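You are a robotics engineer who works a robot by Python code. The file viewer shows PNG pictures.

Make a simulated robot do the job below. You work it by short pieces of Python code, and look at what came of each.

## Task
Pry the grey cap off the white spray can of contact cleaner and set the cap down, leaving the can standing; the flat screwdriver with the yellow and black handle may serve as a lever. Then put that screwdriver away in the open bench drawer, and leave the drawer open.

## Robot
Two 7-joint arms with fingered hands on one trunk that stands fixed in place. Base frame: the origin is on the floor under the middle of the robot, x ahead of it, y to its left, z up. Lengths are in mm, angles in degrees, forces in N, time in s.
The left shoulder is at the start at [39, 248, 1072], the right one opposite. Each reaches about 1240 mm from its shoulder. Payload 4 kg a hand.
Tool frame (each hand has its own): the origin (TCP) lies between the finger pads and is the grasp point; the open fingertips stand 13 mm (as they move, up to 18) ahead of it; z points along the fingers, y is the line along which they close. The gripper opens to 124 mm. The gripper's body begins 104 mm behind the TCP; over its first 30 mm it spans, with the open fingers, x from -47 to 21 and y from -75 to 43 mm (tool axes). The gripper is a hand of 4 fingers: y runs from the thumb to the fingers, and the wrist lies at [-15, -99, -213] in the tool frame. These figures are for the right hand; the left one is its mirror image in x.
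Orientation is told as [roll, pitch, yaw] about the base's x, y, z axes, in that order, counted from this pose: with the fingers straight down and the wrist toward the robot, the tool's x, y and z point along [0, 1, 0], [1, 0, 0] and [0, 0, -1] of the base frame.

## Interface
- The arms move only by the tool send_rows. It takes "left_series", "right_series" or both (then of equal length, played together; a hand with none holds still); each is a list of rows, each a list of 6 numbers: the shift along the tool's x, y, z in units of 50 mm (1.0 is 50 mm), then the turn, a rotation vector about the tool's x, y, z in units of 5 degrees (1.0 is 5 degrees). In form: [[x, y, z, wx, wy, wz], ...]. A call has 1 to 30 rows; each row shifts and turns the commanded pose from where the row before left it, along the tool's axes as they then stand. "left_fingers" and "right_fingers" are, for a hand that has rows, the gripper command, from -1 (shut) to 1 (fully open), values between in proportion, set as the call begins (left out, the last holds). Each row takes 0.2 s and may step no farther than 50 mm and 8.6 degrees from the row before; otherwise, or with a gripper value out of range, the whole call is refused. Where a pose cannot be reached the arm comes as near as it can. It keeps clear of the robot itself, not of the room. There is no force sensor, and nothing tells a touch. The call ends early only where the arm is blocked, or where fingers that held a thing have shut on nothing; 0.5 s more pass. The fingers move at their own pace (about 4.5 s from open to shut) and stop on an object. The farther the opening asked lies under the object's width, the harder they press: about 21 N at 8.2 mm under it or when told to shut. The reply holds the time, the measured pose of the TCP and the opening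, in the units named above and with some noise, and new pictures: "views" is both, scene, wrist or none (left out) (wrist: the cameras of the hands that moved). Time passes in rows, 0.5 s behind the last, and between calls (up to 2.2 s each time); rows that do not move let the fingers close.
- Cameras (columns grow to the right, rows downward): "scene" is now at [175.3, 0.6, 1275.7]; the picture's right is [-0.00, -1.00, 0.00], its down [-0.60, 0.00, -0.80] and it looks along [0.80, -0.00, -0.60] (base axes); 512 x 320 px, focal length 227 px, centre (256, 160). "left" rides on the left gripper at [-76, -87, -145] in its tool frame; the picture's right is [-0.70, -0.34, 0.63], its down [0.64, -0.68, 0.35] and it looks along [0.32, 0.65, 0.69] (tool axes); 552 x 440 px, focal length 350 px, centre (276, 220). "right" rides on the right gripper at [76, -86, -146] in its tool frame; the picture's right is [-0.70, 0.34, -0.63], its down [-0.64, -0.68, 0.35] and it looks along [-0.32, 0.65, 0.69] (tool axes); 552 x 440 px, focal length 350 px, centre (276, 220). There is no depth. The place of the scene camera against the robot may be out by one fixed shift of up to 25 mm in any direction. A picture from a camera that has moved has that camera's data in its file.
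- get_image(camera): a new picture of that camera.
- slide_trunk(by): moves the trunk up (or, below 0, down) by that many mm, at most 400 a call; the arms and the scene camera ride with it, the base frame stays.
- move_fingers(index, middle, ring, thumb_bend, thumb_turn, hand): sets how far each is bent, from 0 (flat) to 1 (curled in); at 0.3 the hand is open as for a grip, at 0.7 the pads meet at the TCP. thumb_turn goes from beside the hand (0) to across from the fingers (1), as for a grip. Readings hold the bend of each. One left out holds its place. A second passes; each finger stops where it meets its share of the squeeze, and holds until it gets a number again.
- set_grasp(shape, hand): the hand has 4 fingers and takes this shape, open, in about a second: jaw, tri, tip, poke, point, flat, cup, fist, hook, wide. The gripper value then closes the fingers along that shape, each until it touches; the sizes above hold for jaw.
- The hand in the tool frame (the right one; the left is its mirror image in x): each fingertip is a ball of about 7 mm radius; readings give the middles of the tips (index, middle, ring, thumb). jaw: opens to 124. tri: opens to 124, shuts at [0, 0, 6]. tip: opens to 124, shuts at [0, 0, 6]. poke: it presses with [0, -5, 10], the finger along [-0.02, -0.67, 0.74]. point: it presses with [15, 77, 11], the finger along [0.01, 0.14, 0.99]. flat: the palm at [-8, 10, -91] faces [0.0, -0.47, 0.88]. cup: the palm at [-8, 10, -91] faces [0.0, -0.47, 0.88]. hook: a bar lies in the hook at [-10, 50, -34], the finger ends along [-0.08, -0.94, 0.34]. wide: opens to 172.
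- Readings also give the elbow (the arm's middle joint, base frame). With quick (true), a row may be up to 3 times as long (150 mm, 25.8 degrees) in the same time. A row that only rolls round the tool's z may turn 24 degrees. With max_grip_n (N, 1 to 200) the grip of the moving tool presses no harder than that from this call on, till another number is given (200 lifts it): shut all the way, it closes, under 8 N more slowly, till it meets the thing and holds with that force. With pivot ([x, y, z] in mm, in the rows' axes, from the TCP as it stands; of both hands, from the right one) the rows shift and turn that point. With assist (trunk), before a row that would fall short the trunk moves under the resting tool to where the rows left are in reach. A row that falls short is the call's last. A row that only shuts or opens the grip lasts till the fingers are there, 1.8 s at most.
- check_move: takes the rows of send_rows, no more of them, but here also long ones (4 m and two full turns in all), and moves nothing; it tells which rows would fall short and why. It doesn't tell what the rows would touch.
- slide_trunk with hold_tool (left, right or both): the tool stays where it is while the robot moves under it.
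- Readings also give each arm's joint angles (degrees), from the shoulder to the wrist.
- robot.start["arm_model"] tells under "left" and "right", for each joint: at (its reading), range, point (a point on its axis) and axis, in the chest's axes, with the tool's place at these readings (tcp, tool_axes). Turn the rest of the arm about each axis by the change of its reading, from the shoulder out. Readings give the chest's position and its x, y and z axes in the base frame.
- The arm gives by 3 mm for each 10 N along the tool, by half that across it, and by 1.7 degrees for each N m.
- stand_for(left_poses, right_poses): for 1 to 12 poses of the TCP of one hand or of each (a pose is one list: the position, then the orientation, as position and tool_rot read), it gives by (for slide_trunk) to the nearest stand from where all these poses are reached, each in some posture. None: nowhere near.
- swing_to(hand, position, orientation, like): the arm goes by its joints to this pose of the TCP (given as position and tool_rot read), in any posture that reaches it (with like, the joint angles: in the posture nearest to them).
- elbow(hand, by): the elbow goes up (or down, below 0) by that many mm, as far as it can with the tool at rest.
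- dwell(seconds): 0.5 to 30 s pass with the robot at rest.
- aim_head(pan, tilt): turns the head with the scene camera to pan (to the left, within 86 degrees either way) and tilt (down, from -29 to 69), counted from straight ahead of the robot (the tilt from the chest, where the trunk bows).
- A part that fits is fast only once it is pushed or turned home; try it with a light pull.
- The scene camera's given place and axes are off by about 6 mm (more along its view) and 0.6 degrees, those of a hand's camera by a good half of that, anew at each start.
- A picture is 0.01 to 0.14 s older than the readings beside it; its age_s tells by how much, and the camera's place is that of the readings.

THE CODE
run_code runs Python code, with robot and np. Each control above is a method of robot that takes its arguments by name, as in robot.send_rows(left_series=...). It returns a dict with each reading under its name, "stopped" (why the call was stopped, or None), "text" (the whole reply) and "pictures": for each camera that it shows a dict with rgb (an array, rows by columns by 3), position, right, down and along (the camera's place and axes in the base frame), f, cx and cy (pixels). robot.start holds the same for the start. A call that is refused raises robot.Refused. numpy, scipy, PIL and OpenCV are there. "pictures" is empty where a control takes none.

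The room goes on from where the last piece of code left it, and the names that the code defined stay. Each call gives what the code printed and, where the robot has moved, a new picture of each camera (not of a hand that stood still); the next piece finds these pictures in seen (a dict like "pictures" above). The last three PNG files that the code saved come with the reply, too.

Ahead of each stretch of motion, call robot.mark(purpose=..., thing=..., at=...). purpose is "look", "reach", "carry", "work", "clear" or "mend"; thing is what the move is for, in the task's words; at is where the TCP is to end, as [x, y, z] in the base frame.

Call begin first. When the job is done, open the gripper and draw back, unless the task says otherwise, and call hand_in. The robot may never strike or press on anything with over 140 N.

Request:
begin()

```text
The code runs in /workdir/runs/start0.
clock: 0.0
left_position: [681.6, 392.6, 1250.0]
left_tool_rot: [-0.2, 0.1, 0.1]
left_gripper_width: 123.8
left_shape: jaw
left_bend: [0.3, 0.3, 0.3, 0.3, 0.98]
left_fingertips: [[-7.9, 68.5, 4.8], [9.1, 68.4, 4.5], [26.1, 70.2, -0.1], [-0.8, -68.8, 1.0]]
left_joint angles: [95.4, 49.9, -34.7, 102.4, 68.6, -115.5, 35.3]
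left_elbow: [390.0, 631.0, 1085.0]
right_position: [724.6, -233.5, 1161.8]
right_tool_rot: [-0.1, 0.0, 0.0]
right_gripper_width: 123.6
right_shape: jaw
right_bend: [0.3, 0.3, 0.3, 0.3, 0.98]
right_fingertips: [[8.0, 69.1, 5.1], [-9.7, 68.8, 4.2], [-26.7, 70.2, 0.3], [0.5, -68.9, 1.5]]
right_joint angles: [98.5, 44.4, -53.0, 106.9, -112.5, 105.3, -129.1]
right_elbow: [430.4, -589.0, 1098.2]
trunk travel left (down, up): [-235.0, 243.0]
chest position: [6.8, 1.3, 1075.4]
chest axes: [[0.9891, -0.0003, -0.1474], [0.0002, 1.0, -0.0007], [0.1474, 0.0006, 0.9891]]
head pan, tilt: [-0.1, 28.4]
at 0 s; pictures: scene, right, left
```

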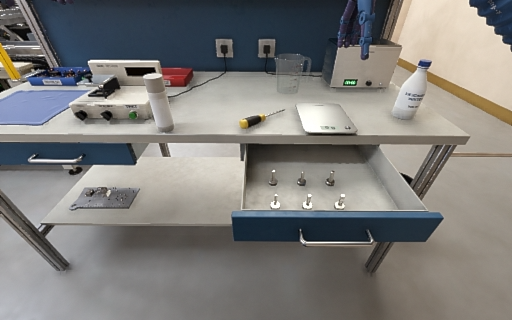

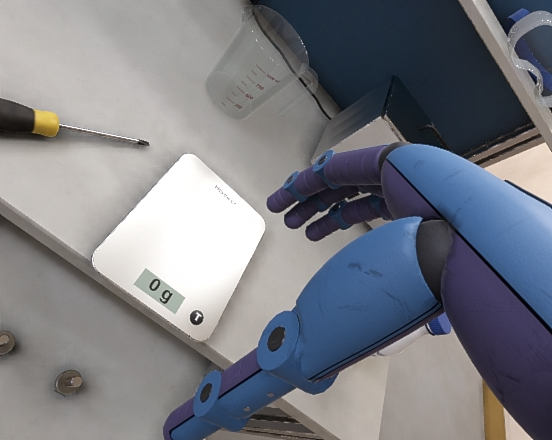

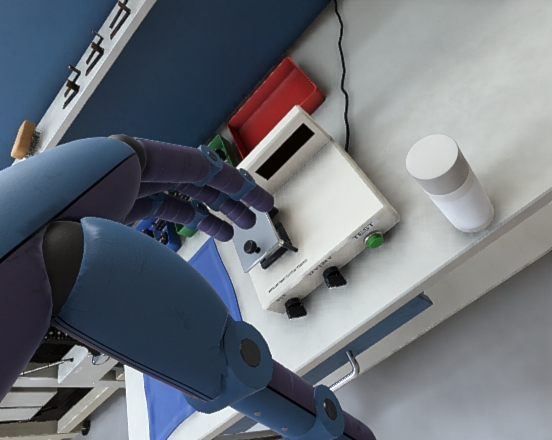

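```python
from PIL import Image
import json
S=robot.start
print(S.keys())
for k,p in S['pictures'].items():
    print(k,{a:(np.round(b,4).tolist() if a!='rgb' else b.shape) for a,b in p.items() if not isinstance(b,str)})
print(S['arm_model'])
def crop(p,box,sc,name):
    im=Image.fromarray(p['rgb']).crop(box); im=im.resize((im.width*sc,im.height*sc),Image.BICUBIC); im.save(name)
P0=S['pictures']
crop(P0['scene'],(0,0,512,320),3,'a.png')
crop(P0['left'],(380,110,520,250),7,'b.png')
crop(P0['right'],(0,70,170,170),7,'c.png')
```

```text
dict_keys(['stopped', 'text', 'clock', 'left_position', 'left_tool_rot', 'left_gripper_width', 'left_shape', 'left_bend', 'left_fingertips', 'left_joint angles', 'left_elbow', 'right_position', 'right_tool_rot', 'right_gripper_width', 'right_shape', 'right_bend', 'right_fingertips', 'right_joint angles', 'right_elbow', 'trunk travel left (down, up)', 'chest position', 'chest axes', 'head pan, tilt', 'pictures', 'arm_model'])
scene {'position': [175.3, 0.6, 1275.7], 'right': [-0.0018, -1.0, 0.0009], 'down': [-0.6, 0.0003, -0.8], 'along': [0.8, -0.0019, -0.6], 'f': 226.6, 'cx': 256.0, 'cy': 160.0, 'age_s': 0.042, 'rgb': (320, 512, 3)}
right {'position': [638.1, -160.4, 1306.0], 'right': [0.3356, -0.6966, 0.6341], 'down': [-0.6822, -0.6439, -0.3464], 'along': [0.6496, -0.3163, -0.6913], 'f': 349.5, 'cx': 276.0, 'cy': 220.0, 'age_s': 0.045, 'rgb': (440, 552, 3)}
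left {'position': [595.3, 314.9, 1396.2], 'right': [-0.3373, -0.698, -0.6317], 'down': [-0.6822, 0.6436, -0.3468], 'along': [0.6487, 0.314, -0.6933], 'f': 349.5, 'cx': 276.0, 'cy': 220.0, 'age_s': 0.024, 'rgb': (440, 552, 3)}
{'left': {'at': [95.43, 49.92, -34.67, 102.36, 68.61, -115.53, 35.34], 'range': [[-66.0, 170.0], [-23.0, 147.0], [-147.0, 147.0], [2.0, 144.0], [-164.0, 164.0], [-115.0, 115.0], [-172.0, 172.0]], 'point': [[33.8, 162.0, 1.5], [33.8, 247.3, 1.5], [133.7, 366.7, 11.7], [379.7, 631.8, 66.8], [436.8, 576.1, 203.0], [503.9, 405.7, 473.2], [543.3, 405.8, 434.8]], 'axis': [[0.0001, -1.0, -0.0007], [-0.1002, -0.0007, 0.995], [-0.6405, -0.7652, -0.065], [0.6832, -0.5291, -0.5033], [-0.2056, 0.522, -0.8278], [-0.4033, -0.8159, -0.4143], [-0.716, -0.0005, 0.6981]], 'slides': [False, False, False, False, False, False, False], 'tcp': [634.2, 390.8, 277.5], 'tool_axes': [[-0.0006, 1.0, 0.0002], [0.9884, 0.0006, 0.1517], [0.1517, 0.0002, -0.9884]]}, 'right': {'at': [98.45, 44.43, -52.97, 106.94, -112.51, 105.33, -129.05], 'range': [[-66.0, 170.0], [-23.0, 147.0], [-147.0, 147.0], [2.0, 144.0], [-164.0, 164.0], [-115.0, 115.0], [-172.0, 172.0]], 'point': [[33.8, -163.5, 1.3], [33.8, -248.8, 1.2], [143.9, -358.0, 18.1], [417.7, -591.9, 82.5], [483.4, -495.3, 188.7], [560.0, -250.8, 390.9], [599.4, -250.8, 352.6]], 'axis': [[0.0001, -1.0, -0.0007], [0.1525, 0.0007, -0.9883], [0.7059, -0.7, 0.1084], [-0.5383, -0.4306, 0.7244], [0.2347, 0.749, 0.6196], [-0.5417, 0.6301, -0.5564], [0.7164, -0.0002, -0.6977]], 'slides': [False, False, False, False, False, False, False], 'tcp': [690.3, -235.9, 195.3], 'tool_axes': [[0.0002, 1.0, -0.0001], [0.9883, -0.0001, 0.1522], [0.1522, -0.0002, -0.9883]]}}
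at 0 s; pictures: a.png, b.png, c.png
```

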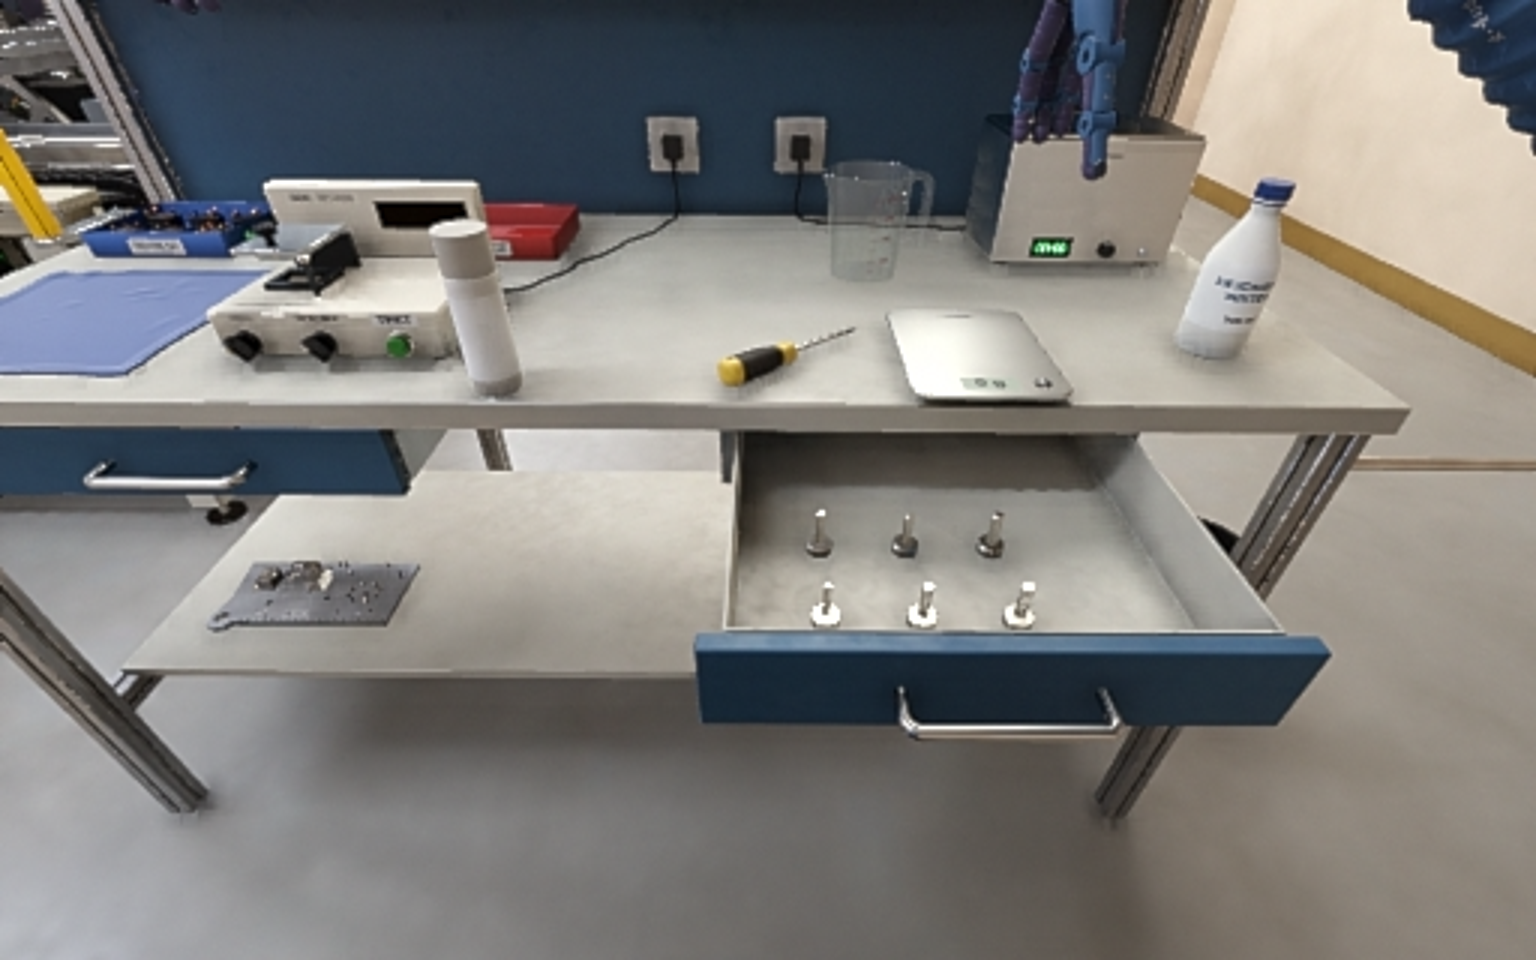

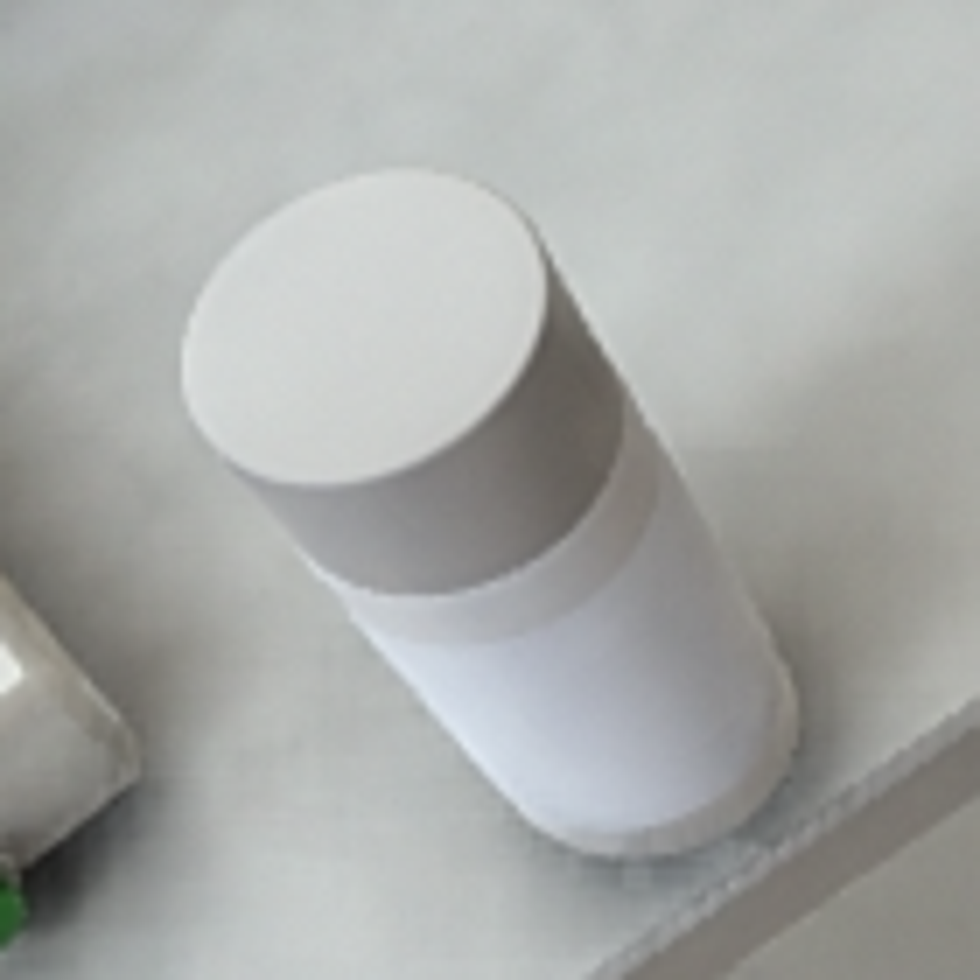

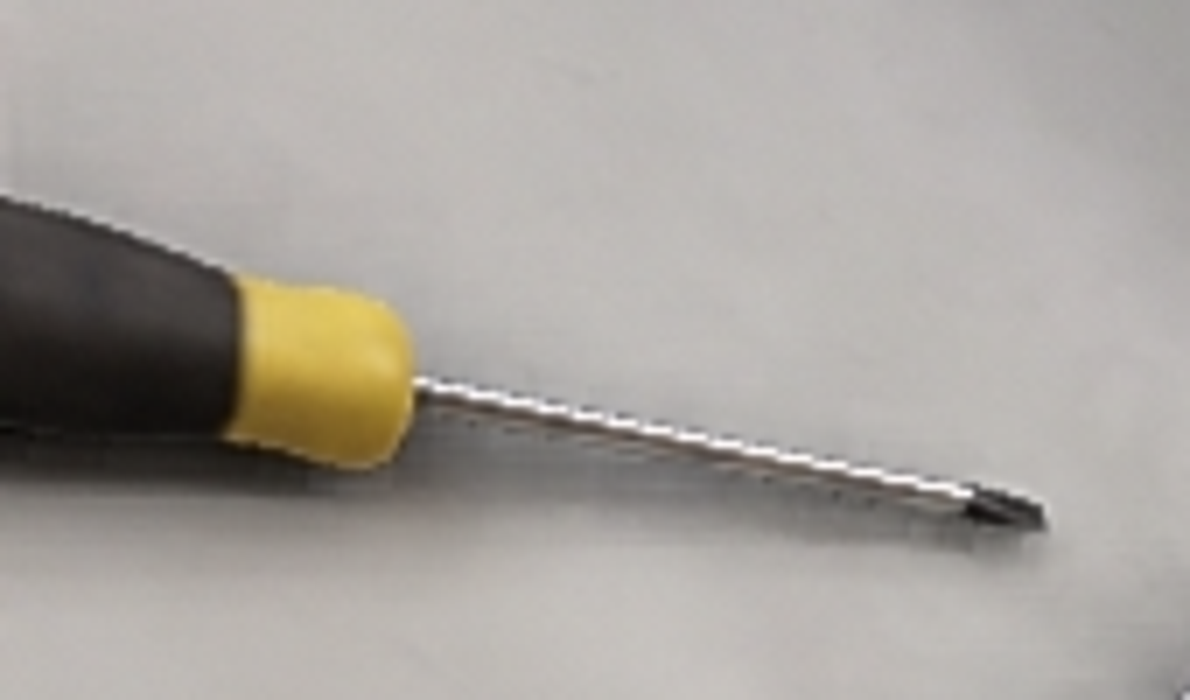

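```python
import cv2
from scipy.spatial.transform import Rotation as Rot
def getp(cam,n=1):
    ps=[robot.get_image(camera=cam) for _ in range(n)]
    ps=[p['pictures'][cam] if 'pictures' in p else p for p in ps]
    p=dict(ps[-1]); p['rgb']=np.mean([q['rgb'].astype(float) for q in ps],0).round().astype(np.uint8)
    for k in ['position','right','down','along']:
        p[k]=np.mean([q[k] for q in ps],0)
    return p
def ray(p,u,v):
    d=np.array(p['along'])+np.array(p['right'])*(u-p['cx'])/p['f']+np.array(p['down'])*(v-p['cy'])/p['f']
    return np.array(p['position'],float),d/np.linalg.norm(d)
def onz(p,u,v,z):
    o,d=ray(p,u,v); return o+d*(z-o[2])/d[2]
def proj(p,X):
    X=np.array(X,float)-np.array(p['position']); z=X@np.array(p['along'])
    return np.stack([p['cx']+p['f']*(X@np.array(p['right']))/z,p['cy']+p['f']*(X@np.array(p['down']))/z],-1)
def tri(*obs):
    A=np.zeros((3,3));b=np.zeros(3);rs=[]
    for p,u,v in obs:
        o,d=ray(p,u,v);M=np.eye(3)-np.outer(d,d);A+=M;b+=M@o;rs.append((o,M))
    X=np.linalg.solve(A,b); return X.round(1),[round(float(np.linalg.norm(M@(X-o))),1) for o,M in rs]
Q={c:getp(c,6) for c in ['scene','left','right']}
crop(Q['scene'],(130,60,190,140),12,'a.png')
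crop(Q['scene'],(230,90,370,150),9,'b.png')
crop(Q['right'],(0,0,552,440),2,'c.png')
print('cap top',tri((Q['scene'],457/3,229/3),(Q['left'],380+365/7,110+328/7)))
print('sd tip',tri((Q['scene'],856/3,328/3),(Q['right'],1045/7,70+520/7)))
print('sd neck',tri((Q['scene'],797/3,348/3),(Q['right'],413/7,70+388/7)))
print('green',tri((Q['scene'],398/3,346/3),(Q['left'],375,241)))
```

```text
cap top (array([ 802.5,  278.2, 1089.6]), [1.9, 1.9])
sd tip (array([ 948.3, -117.2,  923.4]), [9.4, 9.4])
sd neck (array([880.4, -41.4, 929.1]), [8.6, 8.6])
green (array([847.5, 393.9, 953.2]), [2.8, 2.8])
at 0 s; pictures: a.png, b.png, c.png
```

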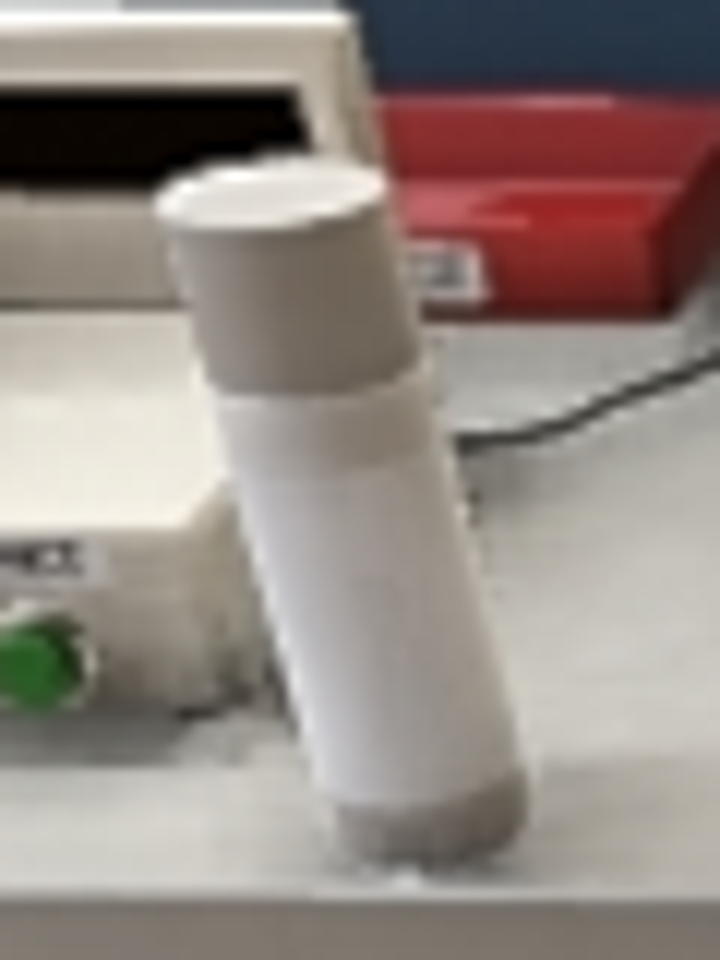

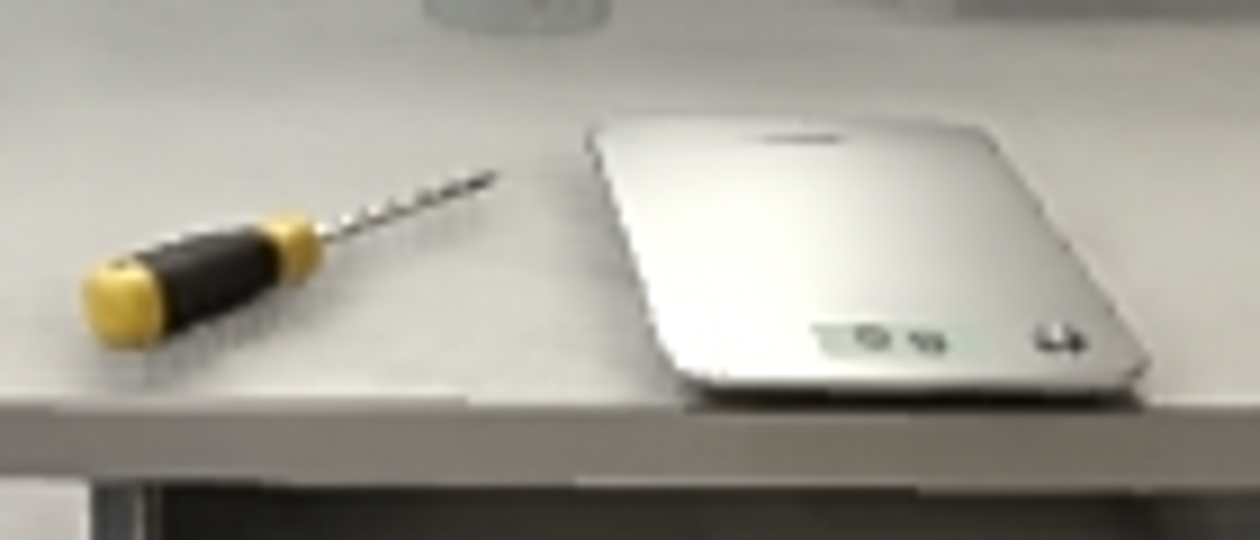

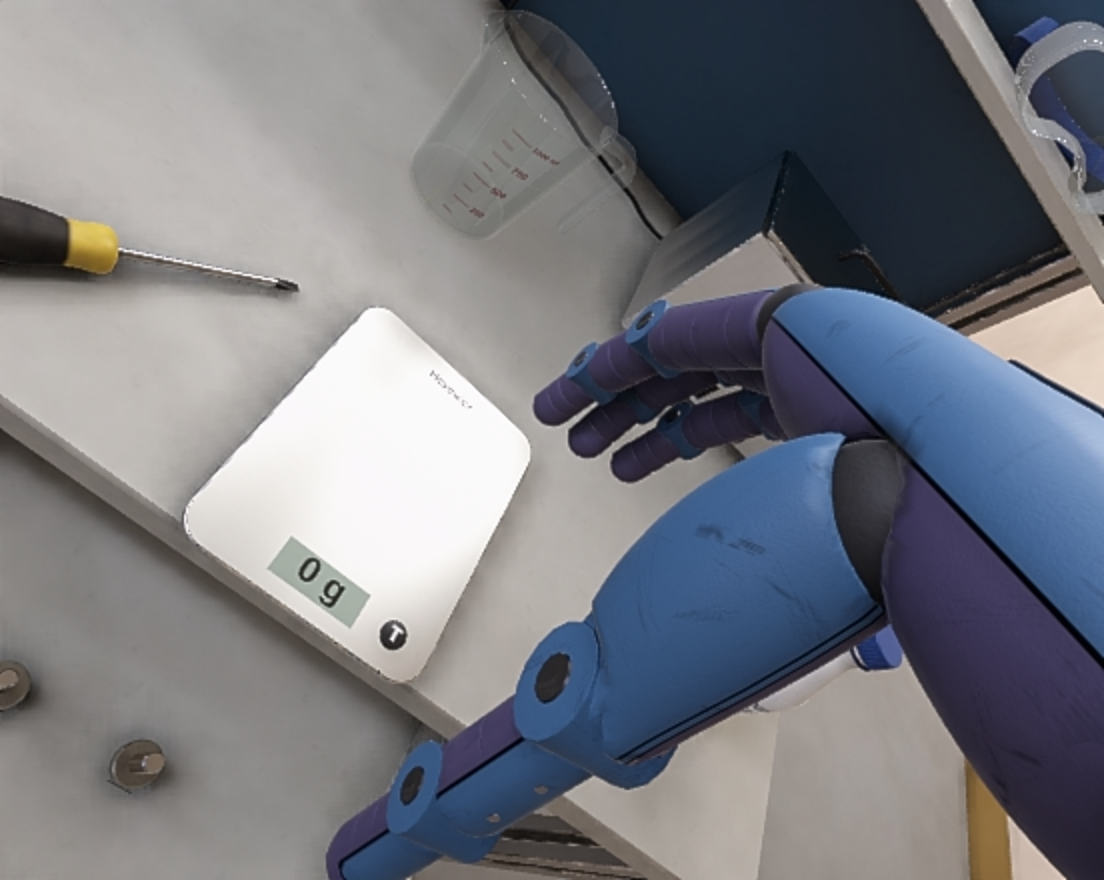

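```python
R0=np.array([[0,1,0],[1,0,0],[0,0,-1]],float).T
def RofRPY(rpy): return Rot.from_euler('xyz',rpy,degrees=True).as_matrix()@R0
def RPYof(R): return Rot.from_matrix(R@R0.T).as_euler('xyz',degrees=True)
from PIL import ImageDraw
def cropg(p,box,sc,name,pts=None,step=10,lines=None):
    im=Image.fromarray(p['rgb']).crop(box); im=im.resize((im.width*sc,im.height*sc),Image.BICUBIC)
    d=ImageDraw.Draw(im)
    for u in range((box[0]//step+1)*step,box[2],step):
        x=(u-box[0])*sc; d.line([x,0,x,8],fill='red'); d.text((x+2,8),str(u),fill='red')
    for v in range((box[1]//step+1)*step,box[3],step):
        y=(v-box[1])*sc; d.line([0,y,8,y],fill='red'); d.text((10,y-5),str(v),fill='red')
    if pts is not None:
        for u,v in np.atleast_2d(proj(p,pts)):
            x=(u-box[0])*sc;y=(v-box[1])*sc; d.ellipse([x-2,y-2,x+2,y+2],fill='lime')
    im.save(name)
def tipsW(r,h):
    return np.array(r[h+'_position'])+np.array(r[h+'_fingertips'])@RofRPY(r[h+'_tool_rot']).T
tr=tipsW(S,'right');tl=tipsW(S,'left')
print(tr,proj(Q['scene'],tr),proj(Q['scene'],tl))
cropg(Q['scene'],(320,0,400,70),12,'a.png',tr)
cropg(Q['right'],(0,0,552,440),2,'b.png',tr,step=20)
cropg(Q['left'],(0,0,552,440),2,'c.png',tl,step=20)
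```

```text
[[ 793.7        -225.50891336 1156.68604514]
 [ 793.4        -243.20731561 1157.61693608]
 [ 794.8        -260.20048293 1161.54660072]
 [ 655.7        -233.00261875 1160.29912962]] [[345.94626655  49.65262626]
 [353.15662479  49.27515152]
 [360.18477389  47.43779452]
 [372.11093816  62.17892661]] [[73.15884906  7.99298168]
 [64.97865737  7.85148284]
 [56.33990139  5.19130426]
 [12.84274992 10.39011743]]
at 0 s; pictures: a.png, b.png, c.png
```

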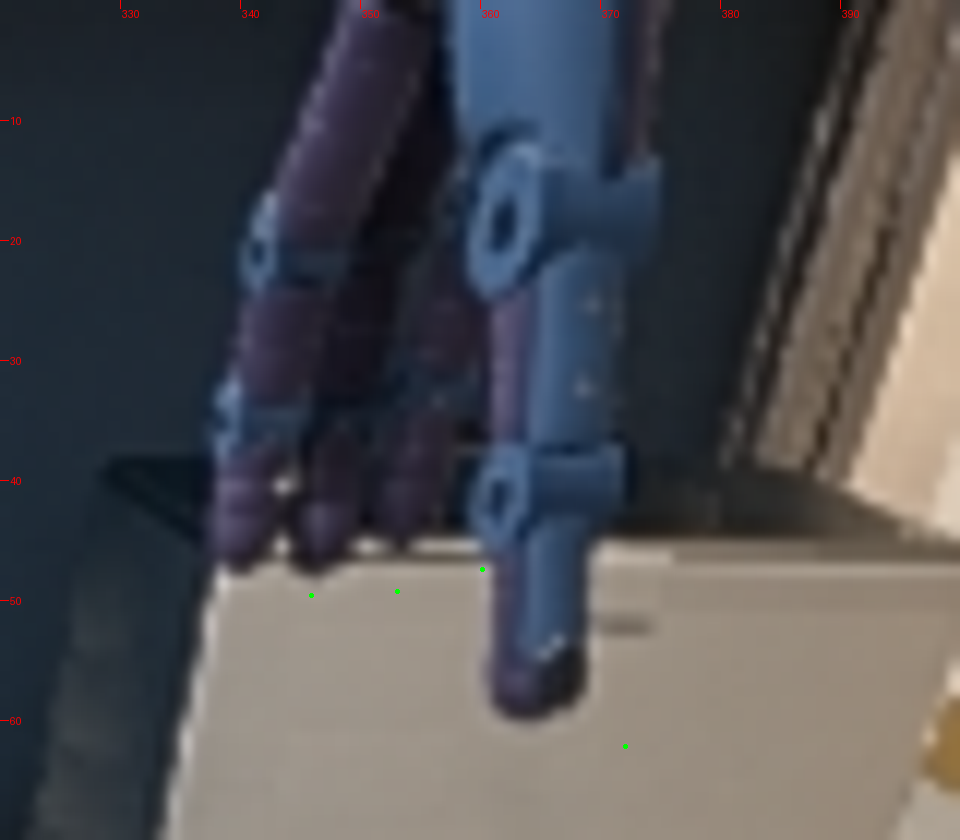

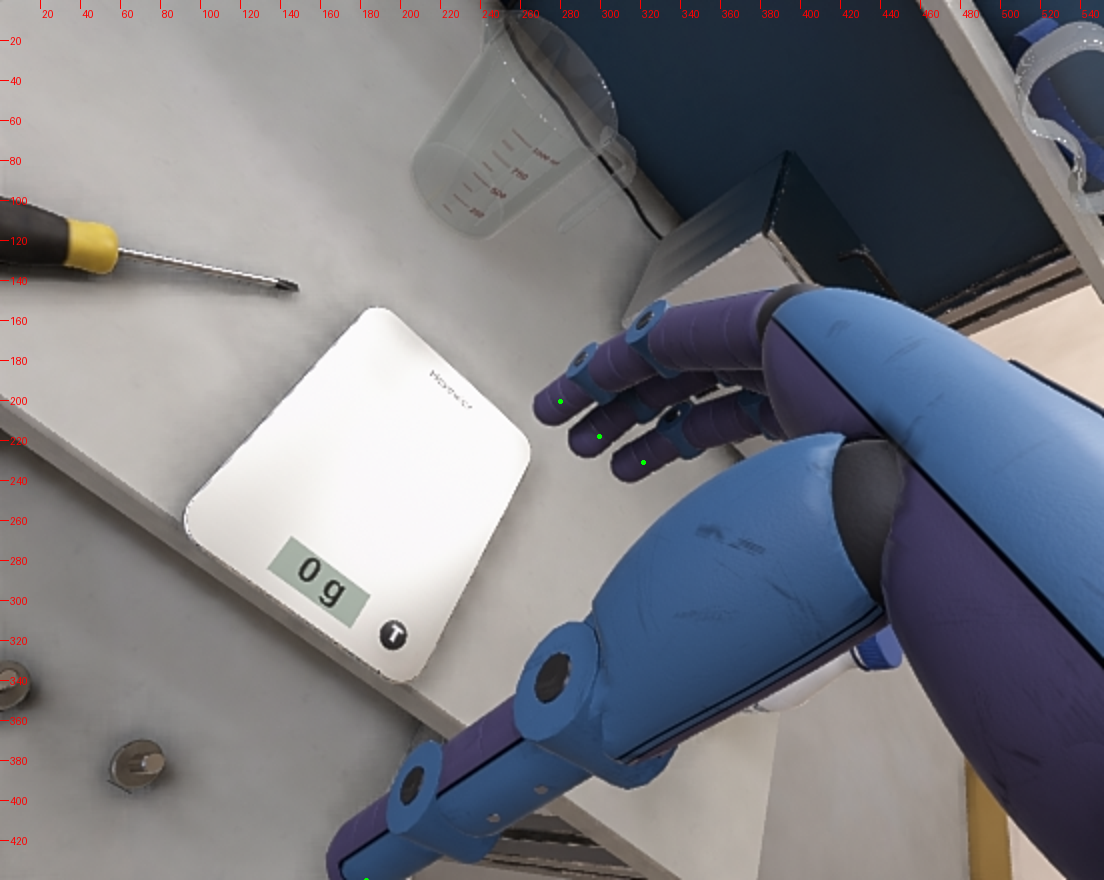

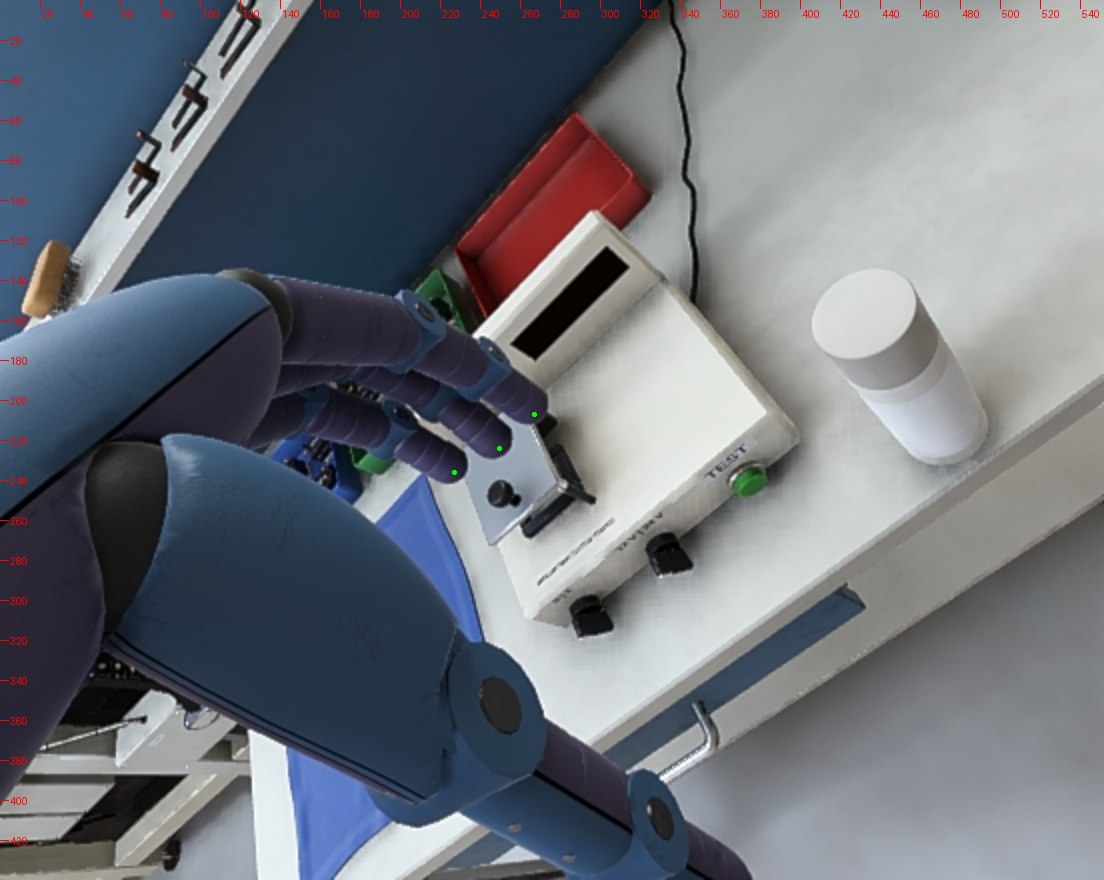

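```python
def sheet(items,name):
    ims=[]
    for it in items:
        p,box,sc=it[:3]; pts=it[3] if len(it)>3 else None
        cropg(p,box,sc,'_t.bmp',pts); ims.append(Image.open('_t.bmp').copy())
    W=sum(i.width for i in ims);H=max(i.height for i in ims)
    o=Image.new('RGB',(W,H));x=0
    for i in ims:o.paste(i,(x,0));x+=i.width
    o.save(name)
sheet([(Q['right'],(260,170,340,250),9,tr),(Q['left'],(200,170,280,250),9,tl)],'a.png')
cropg(Q['scene'],(60,50,200,170),9,'b.png')
cropg(Q['scene'],(225,90,450,250),6,'c.png')
```

```text
at 0 s; pictures: a.png, b.png, c.png
```

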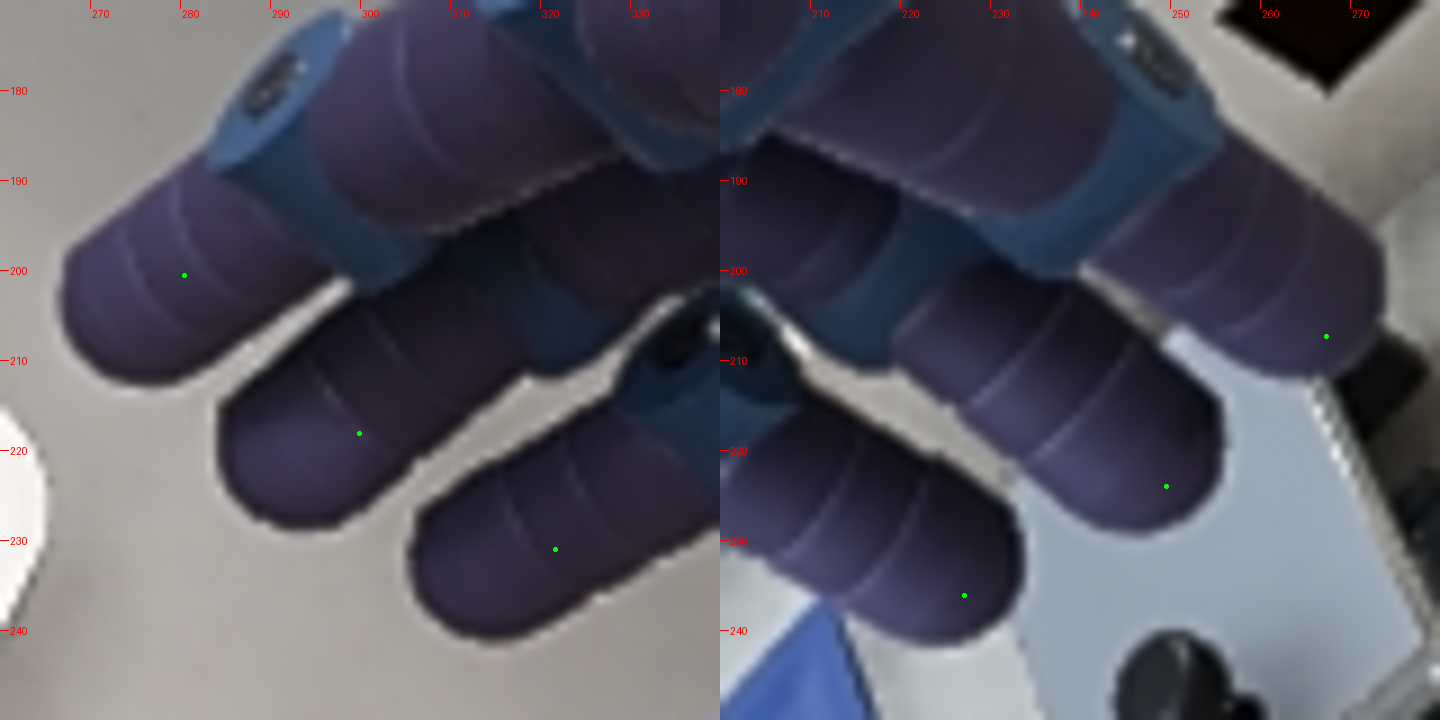

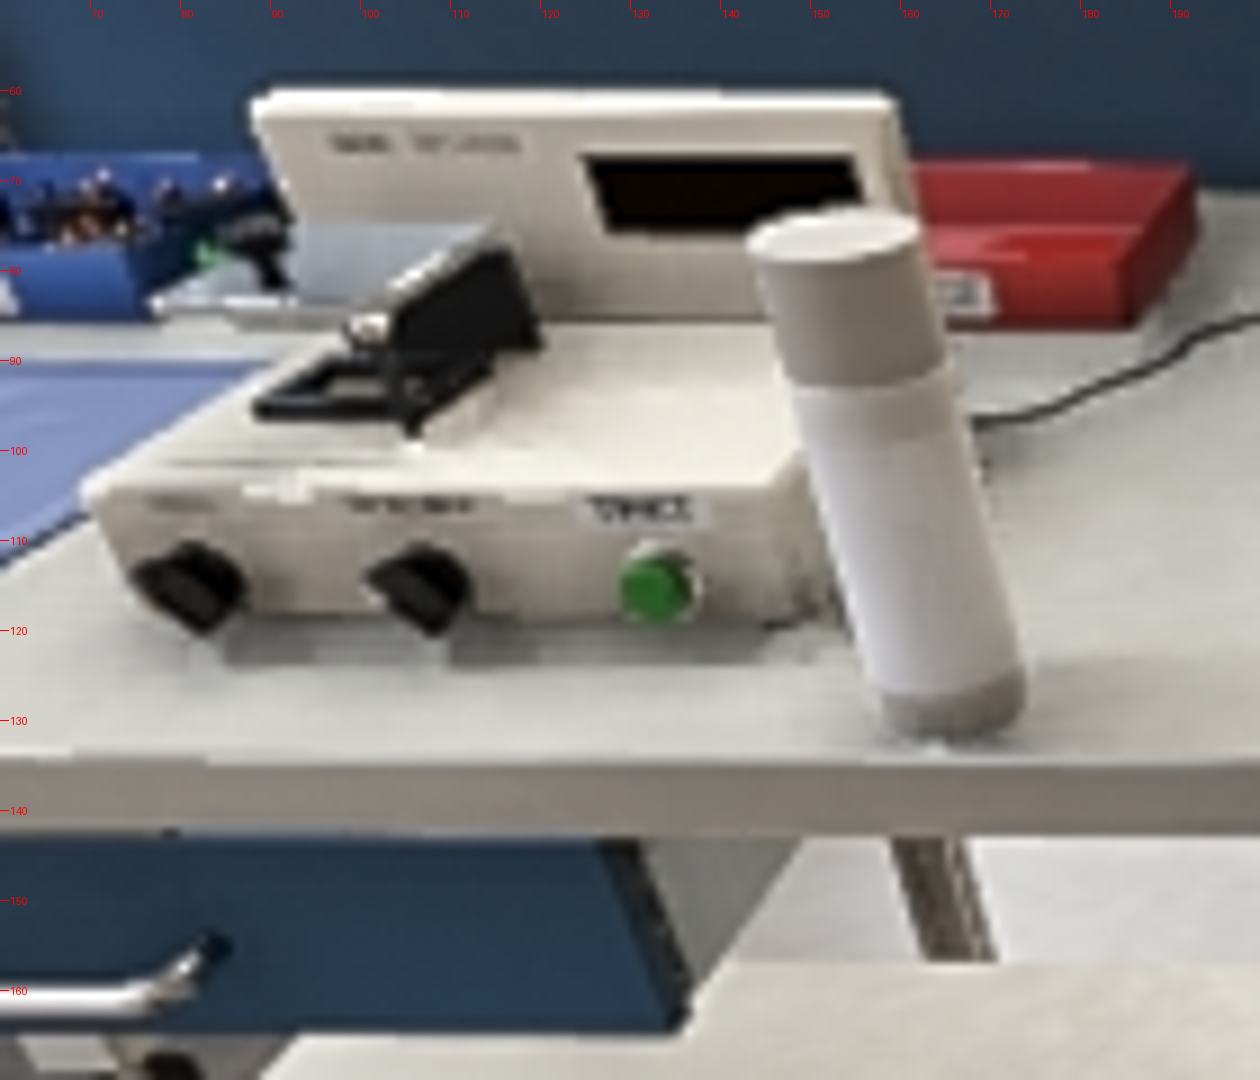

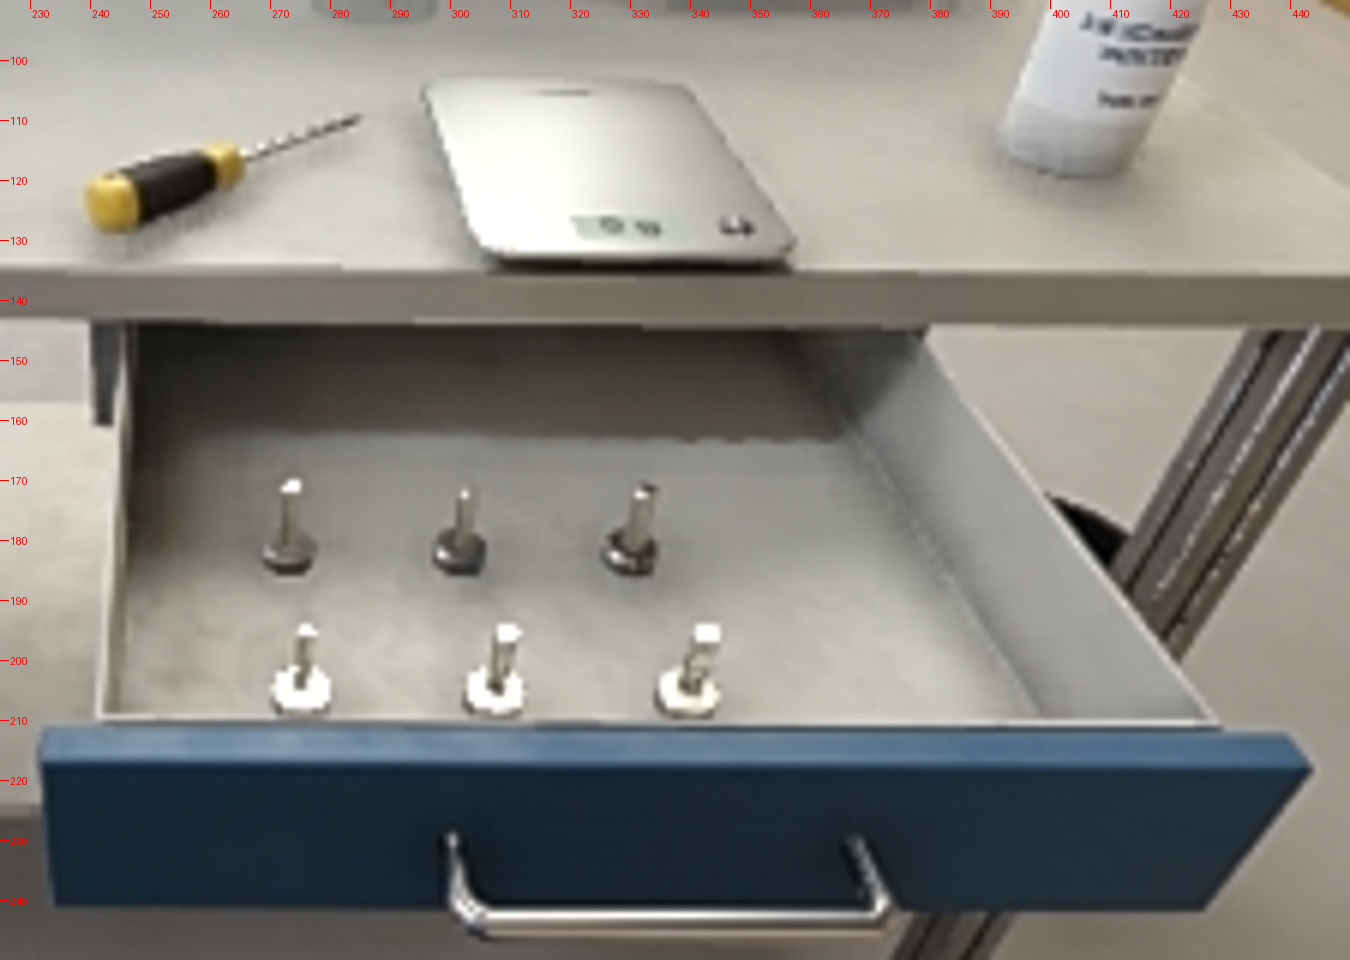

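```python
from scipy.optimize import least_squares
def corr(p,c):
    # c: shift (cam axes) and rotvec (cam axes, deg)
    A=np.array([p['right'],p['down'],p['along']],float).T
    u,_,vt=np.linalg.svd(A);A=u@vt
    q=dict(p);q['position']=np.array(p['position'])+A@c[:3]
    B=A@Rot.from_rotvec(np.radians(c[3:6])).as_matrix()
    q['right'],q['down'],q['along']=B.T;return q
known=[('right',tr[0],(276.7,202.5)),('right',tr[1],(294.2,218.6)),('right',tr[2],(315.4,231.0)),
('left',tl[0],(263.3,201.6)),('left',tl[1],(245.6,219)),('left',tl[2],(223.6,231.6)),
('scene',tr[0],(340.2,44.6)),('scene',tr[1],(346.8,44.6)),('scene',tr[2],(353.6,42.6)),('scene',tr[3],(364.5,56))]
pairs={
'captop':[('scene',(60+833/9,50+234/9)),('left',(380+365/7,110+328/7))],
'green':[('scene',(60+654/9,50+592/9)),('left',(375,241.5))],
'dispTL':[('scene',(60+582/9,50+156/9)),('left',(255,173))],
'dispTR':[('scene',(60+853/9,50+156/9)),('left',(305,122.7))],
'dispBL':[('scene',(60+607/9,50+232/9)),('left',(267.6,180.5))],
'drawBR':[('scene',(60+678/9,50+1033/9)),('left',(430,304.5))],
'redBack':[('scene',(60+1195/9,50+163/9)),('left',(289,56.5))],
'tip':[('scene',(230+497/9,90+175/9)),('right',(1045/7,70+520/7))],
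'neck':[('scene',(230+318/9,90+241/9)),('right',(413/7,70+388/7))],
'T':[('scene',(230+1060/9,90+338/9)),('right',(196.7,317.5))],
'zero':[('scene',(230+872/9,90+338/9)),('right',(154.5,285))],
'logo':[('scene',(230+802/9,90+138/9)),('right',(225.5,195))],
'bolt3':[('scene',(225+646/6,90+488/6)),('right',(76.5,382))],
'bolt3b':[('scene',(225+630/6,90+549/6)),('right',(68.5,382.5))],
}
edge=[('scene',(70,134.2)),('scene',(190,134.8)),('scene',(300,135.1)),('scene',(440,135.8)),
('right',(0,197)),('right',(85,259.5)),('right',(225,357)),('left',(550,188.5)),('left',(380+583/7,110+980/7)),('left',(300,357.5))]
names=list(pairs)
X0=np.array([tri(*[(Q[c],*uv) for c,uv in pairs[n]])[0] for n in names])
def unpack(x): return {'scene':x[0:6],'left':x[6:12],'right':x[12:18]},x[18:21],x[21:].reshape(-1,3)
def res(x):
    C,e,X=unpack(x);cam={k:corr(Q[k],C[k]) for k in C};r=[]
    for c,W,uv in known:r+=list((proj(cam[c],W)-uv)/0.8)
    for i,n in enumerate(names):
        for c,uv in pairs[n]:r+=list((proj(cam[c],X[i])-uv)/(0.5 if c=='scene' else 0.9))
    for c,uv in edge:
        a=proj(cam[c],[e[0]-e[2]*.3,-300,e[1]]);b=proj(cam[c],[e[0]+e[2]*.3,300,e[1]])
        t=(b-a)/np.linalg.norm(b-a);w=np.array(uv)-a;r.append((t[0]*w[1]-t[1]*w[0])/(0.5 if c=='scene' else 1.2))
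    r+=list(C['scene']/[14,14,14,.45,.45,.45])+list(C['left']/[2.3,2.3,3,.27,.27,.27])+list(C['right']/[2.3,2.3,3,.27,.27,.27])
    return np.array(r)
so=least_squares(res,np.r_[np.zeros(18),770,910,0,X0.ravel()],loss='soft_l1')
CAL,e,X=unpack(so.x);print({k:v.round(2) for k,v in CAL.items()},e)
for n,x in zip(names,X):print(n,x.round(1))
print(res(so.x).round(1))
```

```text
{'scene': array([16.1 , 14.31, -4.21, -0.02, -0.17, -0.18]), 'left': array([ 2.7 ,  2.94,  1.71, -0.07, -0.08, -0.3 ]), 'right': array([ 2.71, -0.82, -5.99, -0.13,  0.1 , -0.06])} [785.91944369 898.71179921   3.21772278]
captop [ 811.7  275.8 1073.3]
green [857.9 397.2 929.8]
dispTL [1039.9  474.2 1036. ]
dispTR [1036.5  359.1 1038.2]
dispBL [1037.7  472.5 1006.3]
drawBR [790.5 410.2 773.6]
redBack [1360.1  307.6  949.2]
tip [ 958.4 -124.8  907.5]
neck [886.5 -45.  913.5]
T [ 796.3 -303.3  920.6]
zero [ 799.  -239.1  918.9]
logo [ 971.8 -250.   919.2]
bolt3 [ 691.9 -247.6  828. ]
bolt3b [ 692.3 -247.7  786.2]
[-1.3 -1.2  0.6  0.1  0.7  0.4  0.6  0.8  0.2  0.2 -0.4 -0.5 -0.2  0.3
  0.5 -0.2  0.7  0.1 -0.3  0.1 -0.1  0.1  0.  -0.1  0.7 -0.4 -0.2  0.7
 -0.5  0.3  0.1 -0.5  0.3 -0.3 -0.   0.3 -0.3  0.2  0.1 -0.3  0.  -0.
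 -0.   0.  -0.1  0.1 -0.  -0.1  0.5  0.2 -0.1 -0.3 -1.  -0.4  0.1  0.5
 -0.2 -0.   0.1  0.1  0.2  0.  -0.1 -0.1 -1.2 -0.2  0.3  0.5  0.4  0.
 -0.2 -0.2  0.3  0.  -0.1 -0.1 -0.  -0.2  0.2  0.   1.2 -0.5  0.2 -0.9
 -1.3  3.5  1.2  1.  -0.3 -0.  -0.4 -0.4  1.2  1.3  0.6 -0.2 -0.3 -1.1
  1.2 -0.4 -2.  -0.5  0.4 -0.2]
at 0 s; pictures: none, as the robot has not moved
```

```python
K={c:corr(Q[c],CAL[c]) for c in Q}
def circ(c,r,z,n=36):
    t=np.linspace(0,2*np.pi,n,endpoint=False);return np.c_[c[0]+r*np.cos(t),c[1]+r*np.sin(t),np.full(n,z)]
cc=(811.7,275.8)
pts=np.vstack([circ(cc,25,1073.3),circ(cc,25,1027),circ(cc,26,900)])
sheet([(K['scene'],(130,60,190,140),11,pts),(K['left'],(390,120,510,245),7,pts)],'a.png')
for uv in [(240,123.5),(243,124),(247,122.5),(260,118.3)]:print(onz(K['scene'],*uv,916).round(1))
print('drawer top',[onz(K['scene'],*uv,860).round(0) for uv in [(241.5,209.5),(428,210.5),(379,145),(246,145)]])
print('floor',[onz(K['scene'],*uv,778).round(0) for uv in [(244.5,208.5),(399,210),(357,148),(273,183),(301.5,183),(330,183),(275,206),(307.5,206),(339.5,206)]])
```

```text
[830.1  38.1 916. ]
[826.7  28.1 916. ]
[837.3  15.4 916. ]
[868.2 -28.  916. ]
drawer top [array([514.,  18., 860.]), array([ 513., -413.,  860.]), array([ 789., -419.,  860.]), array([787.,  18., 860.])]
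floor [array([589.,  17., 778.]), array([ 585., -413.,  778.]), array([ 894., -406.,  778.]), array([694., -69., 778.]), array([ 694., -159.,  778.]), array([ 694., -249.,  778.]), array([598., -69., 778.]), array([ 598., -161.,  778.]), array([ 599., -252.,  778.])]
at 0 s; pictures: a.png
```

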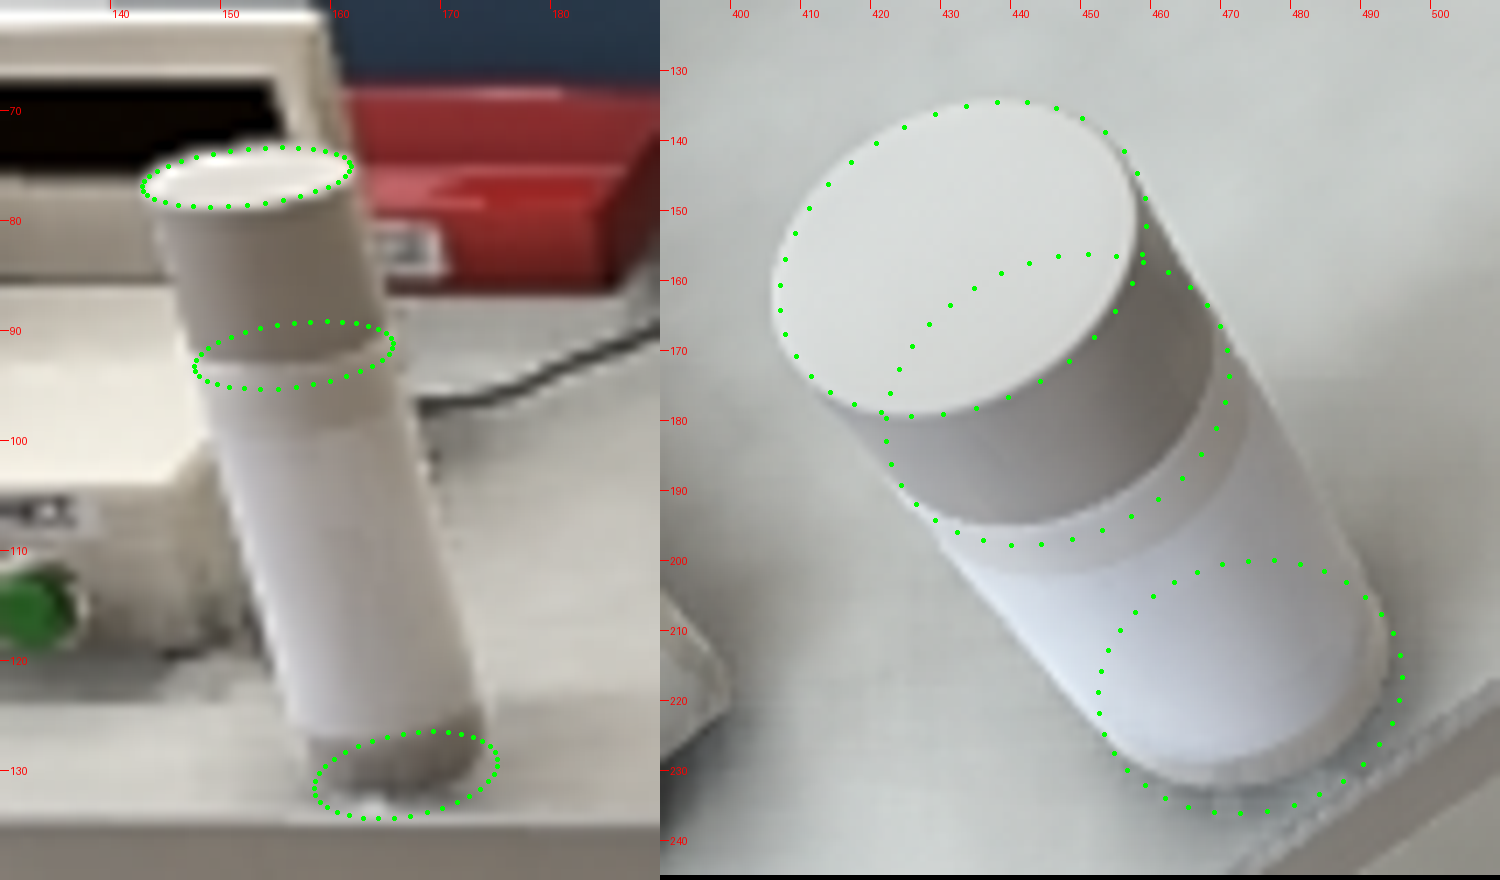

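```python
from scipy.spatial.transform import Slerp
from scipy.interpolate import CubicSpline, PchipInterpolator
last=dict(S)
def upd(r):
    for k,v in r.items():
        if k!='pictures': last[k]=v
    return r
def pose(h): return np.array(last[h+'_position'],float),RofRPY(last[h+'_tool_rot'])
def rows_from(poses):
    rows=[]
    for (p,R),(q,Rn) in zip(poses[:-1],poses[1:]):
        rows.append(np.r_[R.T@(q-p)/50,np.degrees(Rot.from_matrix(R.T@Rn).as_rotvec())/5].round(5).tolist())
    return rows
def ease(n,a=0.25):
    t=np.linspace(0,1,2001);v=np.minimum(1,np.minimum(t,1-t)/a);v=0.15+0.85*v;s=np.r_[0,np.cumsum((v[1:]+v[:-1])/2)];s/=s[-1]
    return np.interp(np.linspace(0,1,n+1),t,s)
def bez(P,t):
    P=[np.array(p,float) for p in P]
    while len(P)>1:P=[a*(1-t)+b*t for a,b in zip(P[:-1],P[1:])]
    return P[0]
def path(start,ctrl,R1,n,rspan=(0,1)):
    p0,Ra=start;P=[p0]+list(ctrl)
    tt=np.linspace(0,1,401);pp=np.array([bez(P,t) for t in tt]);L=np.r_[0,np.cumsum(np.linalg.norm(np.diff(pp,axis=0),axis=1))]+tt*1e-6;L/=L[-1]
    sl=Slerp([0,1],Rot.from_matrix([Ra,R1]));out=[]
    for s in ease(n):
        out.append((bez(P,np.interp(s,L,tt)),sl(float(np.clip((s-rspan[0])/(rspan[1]-rspan[0]),0,1))).as_matrix()))
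    return out
def mx(rows):
    a=np.array(rows);return round(np.linalg.norm(a[:,:3],axis=1).max()*50,1),round(np.linalg.norm(a[:,3:],axis=1).max()*5,1)
def Rside(az):
    a=np.radians(az);z=np.array([np.cos(a),np.sin(a),0]);x=np.array([0,0,-1.]);return np.c_[x,np.cross(z,x),z]
def show(r,hs=('left','right')):
    print('stopped',r.get('stopped'),'clock',r.get('clock'))
    for h in hs:
        print(h,*[(k,r.get(h+'_'+k)) for k in ['position','tool_rot','gripper_width','bend','fingertips','joint angles','elbow']])
print('fixture corner',tri((K['scene'],146,103.7),(K['left'],396,215)))
can=np.array([813,277.])
RL=Rside(-30);gL=np.r_[can,995]-RL[:,2]*0;preL=gL-RL[:,2]*85
RR=RofRPY([0,0,55]);gR=np.r_[can,1058];preR=gR+[-5,-15,85]
print(RPYof(RL),preL)
rl=rows_from(path(pose('left'),[preL-RL[:,2]*70+[0,0,40],preL],RL,20,(0,0.92)))
rr=rows_from(path(pose('right'),[preR+[-20,-120,40],preR],RR,20))
print(mx(rl),mx(rr))
print(robot.check_move(left_series=rl,right_series=rr)['text'])
print(robot.stand_for(left_poses=[list(gL)+list(RPYof(RL))],right_poses=[list(gR)+[0,0,55],[850,150,925,0,0,42],[850,0,925,0,0,42],[600,-338,800,0,0,90],[600,-338,980,0,0,90]])['text'])
```

```text
fixture corner (array([848.6, 342. , 973.5]), [4.9, 4.9])
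[-90.   0.  60.] [739.38784068 319.5        995.        ]
(np.float64(17.8), np.float64(7.2)) (np.float64(32.1), np.float64(3.5))
every row is in reach
left fingertips at the last pose, as now bent (base frame): [[776.0, 376.0, 1005.0], [777.0, 377.0, 988.0], [773.0, 380.0, 971.0], [704.0, 259.0, 997.0]]
right fingertips at the last pose, as now bent (base frame): [[839.0, 322.0, 1140.0], [853.0, 312.0, 1140.0], [868.0, 303.0, 1145.0], [767.0, 204.0, 1144.0]]
by: 0.0
at 0 s; pictures: scene
```

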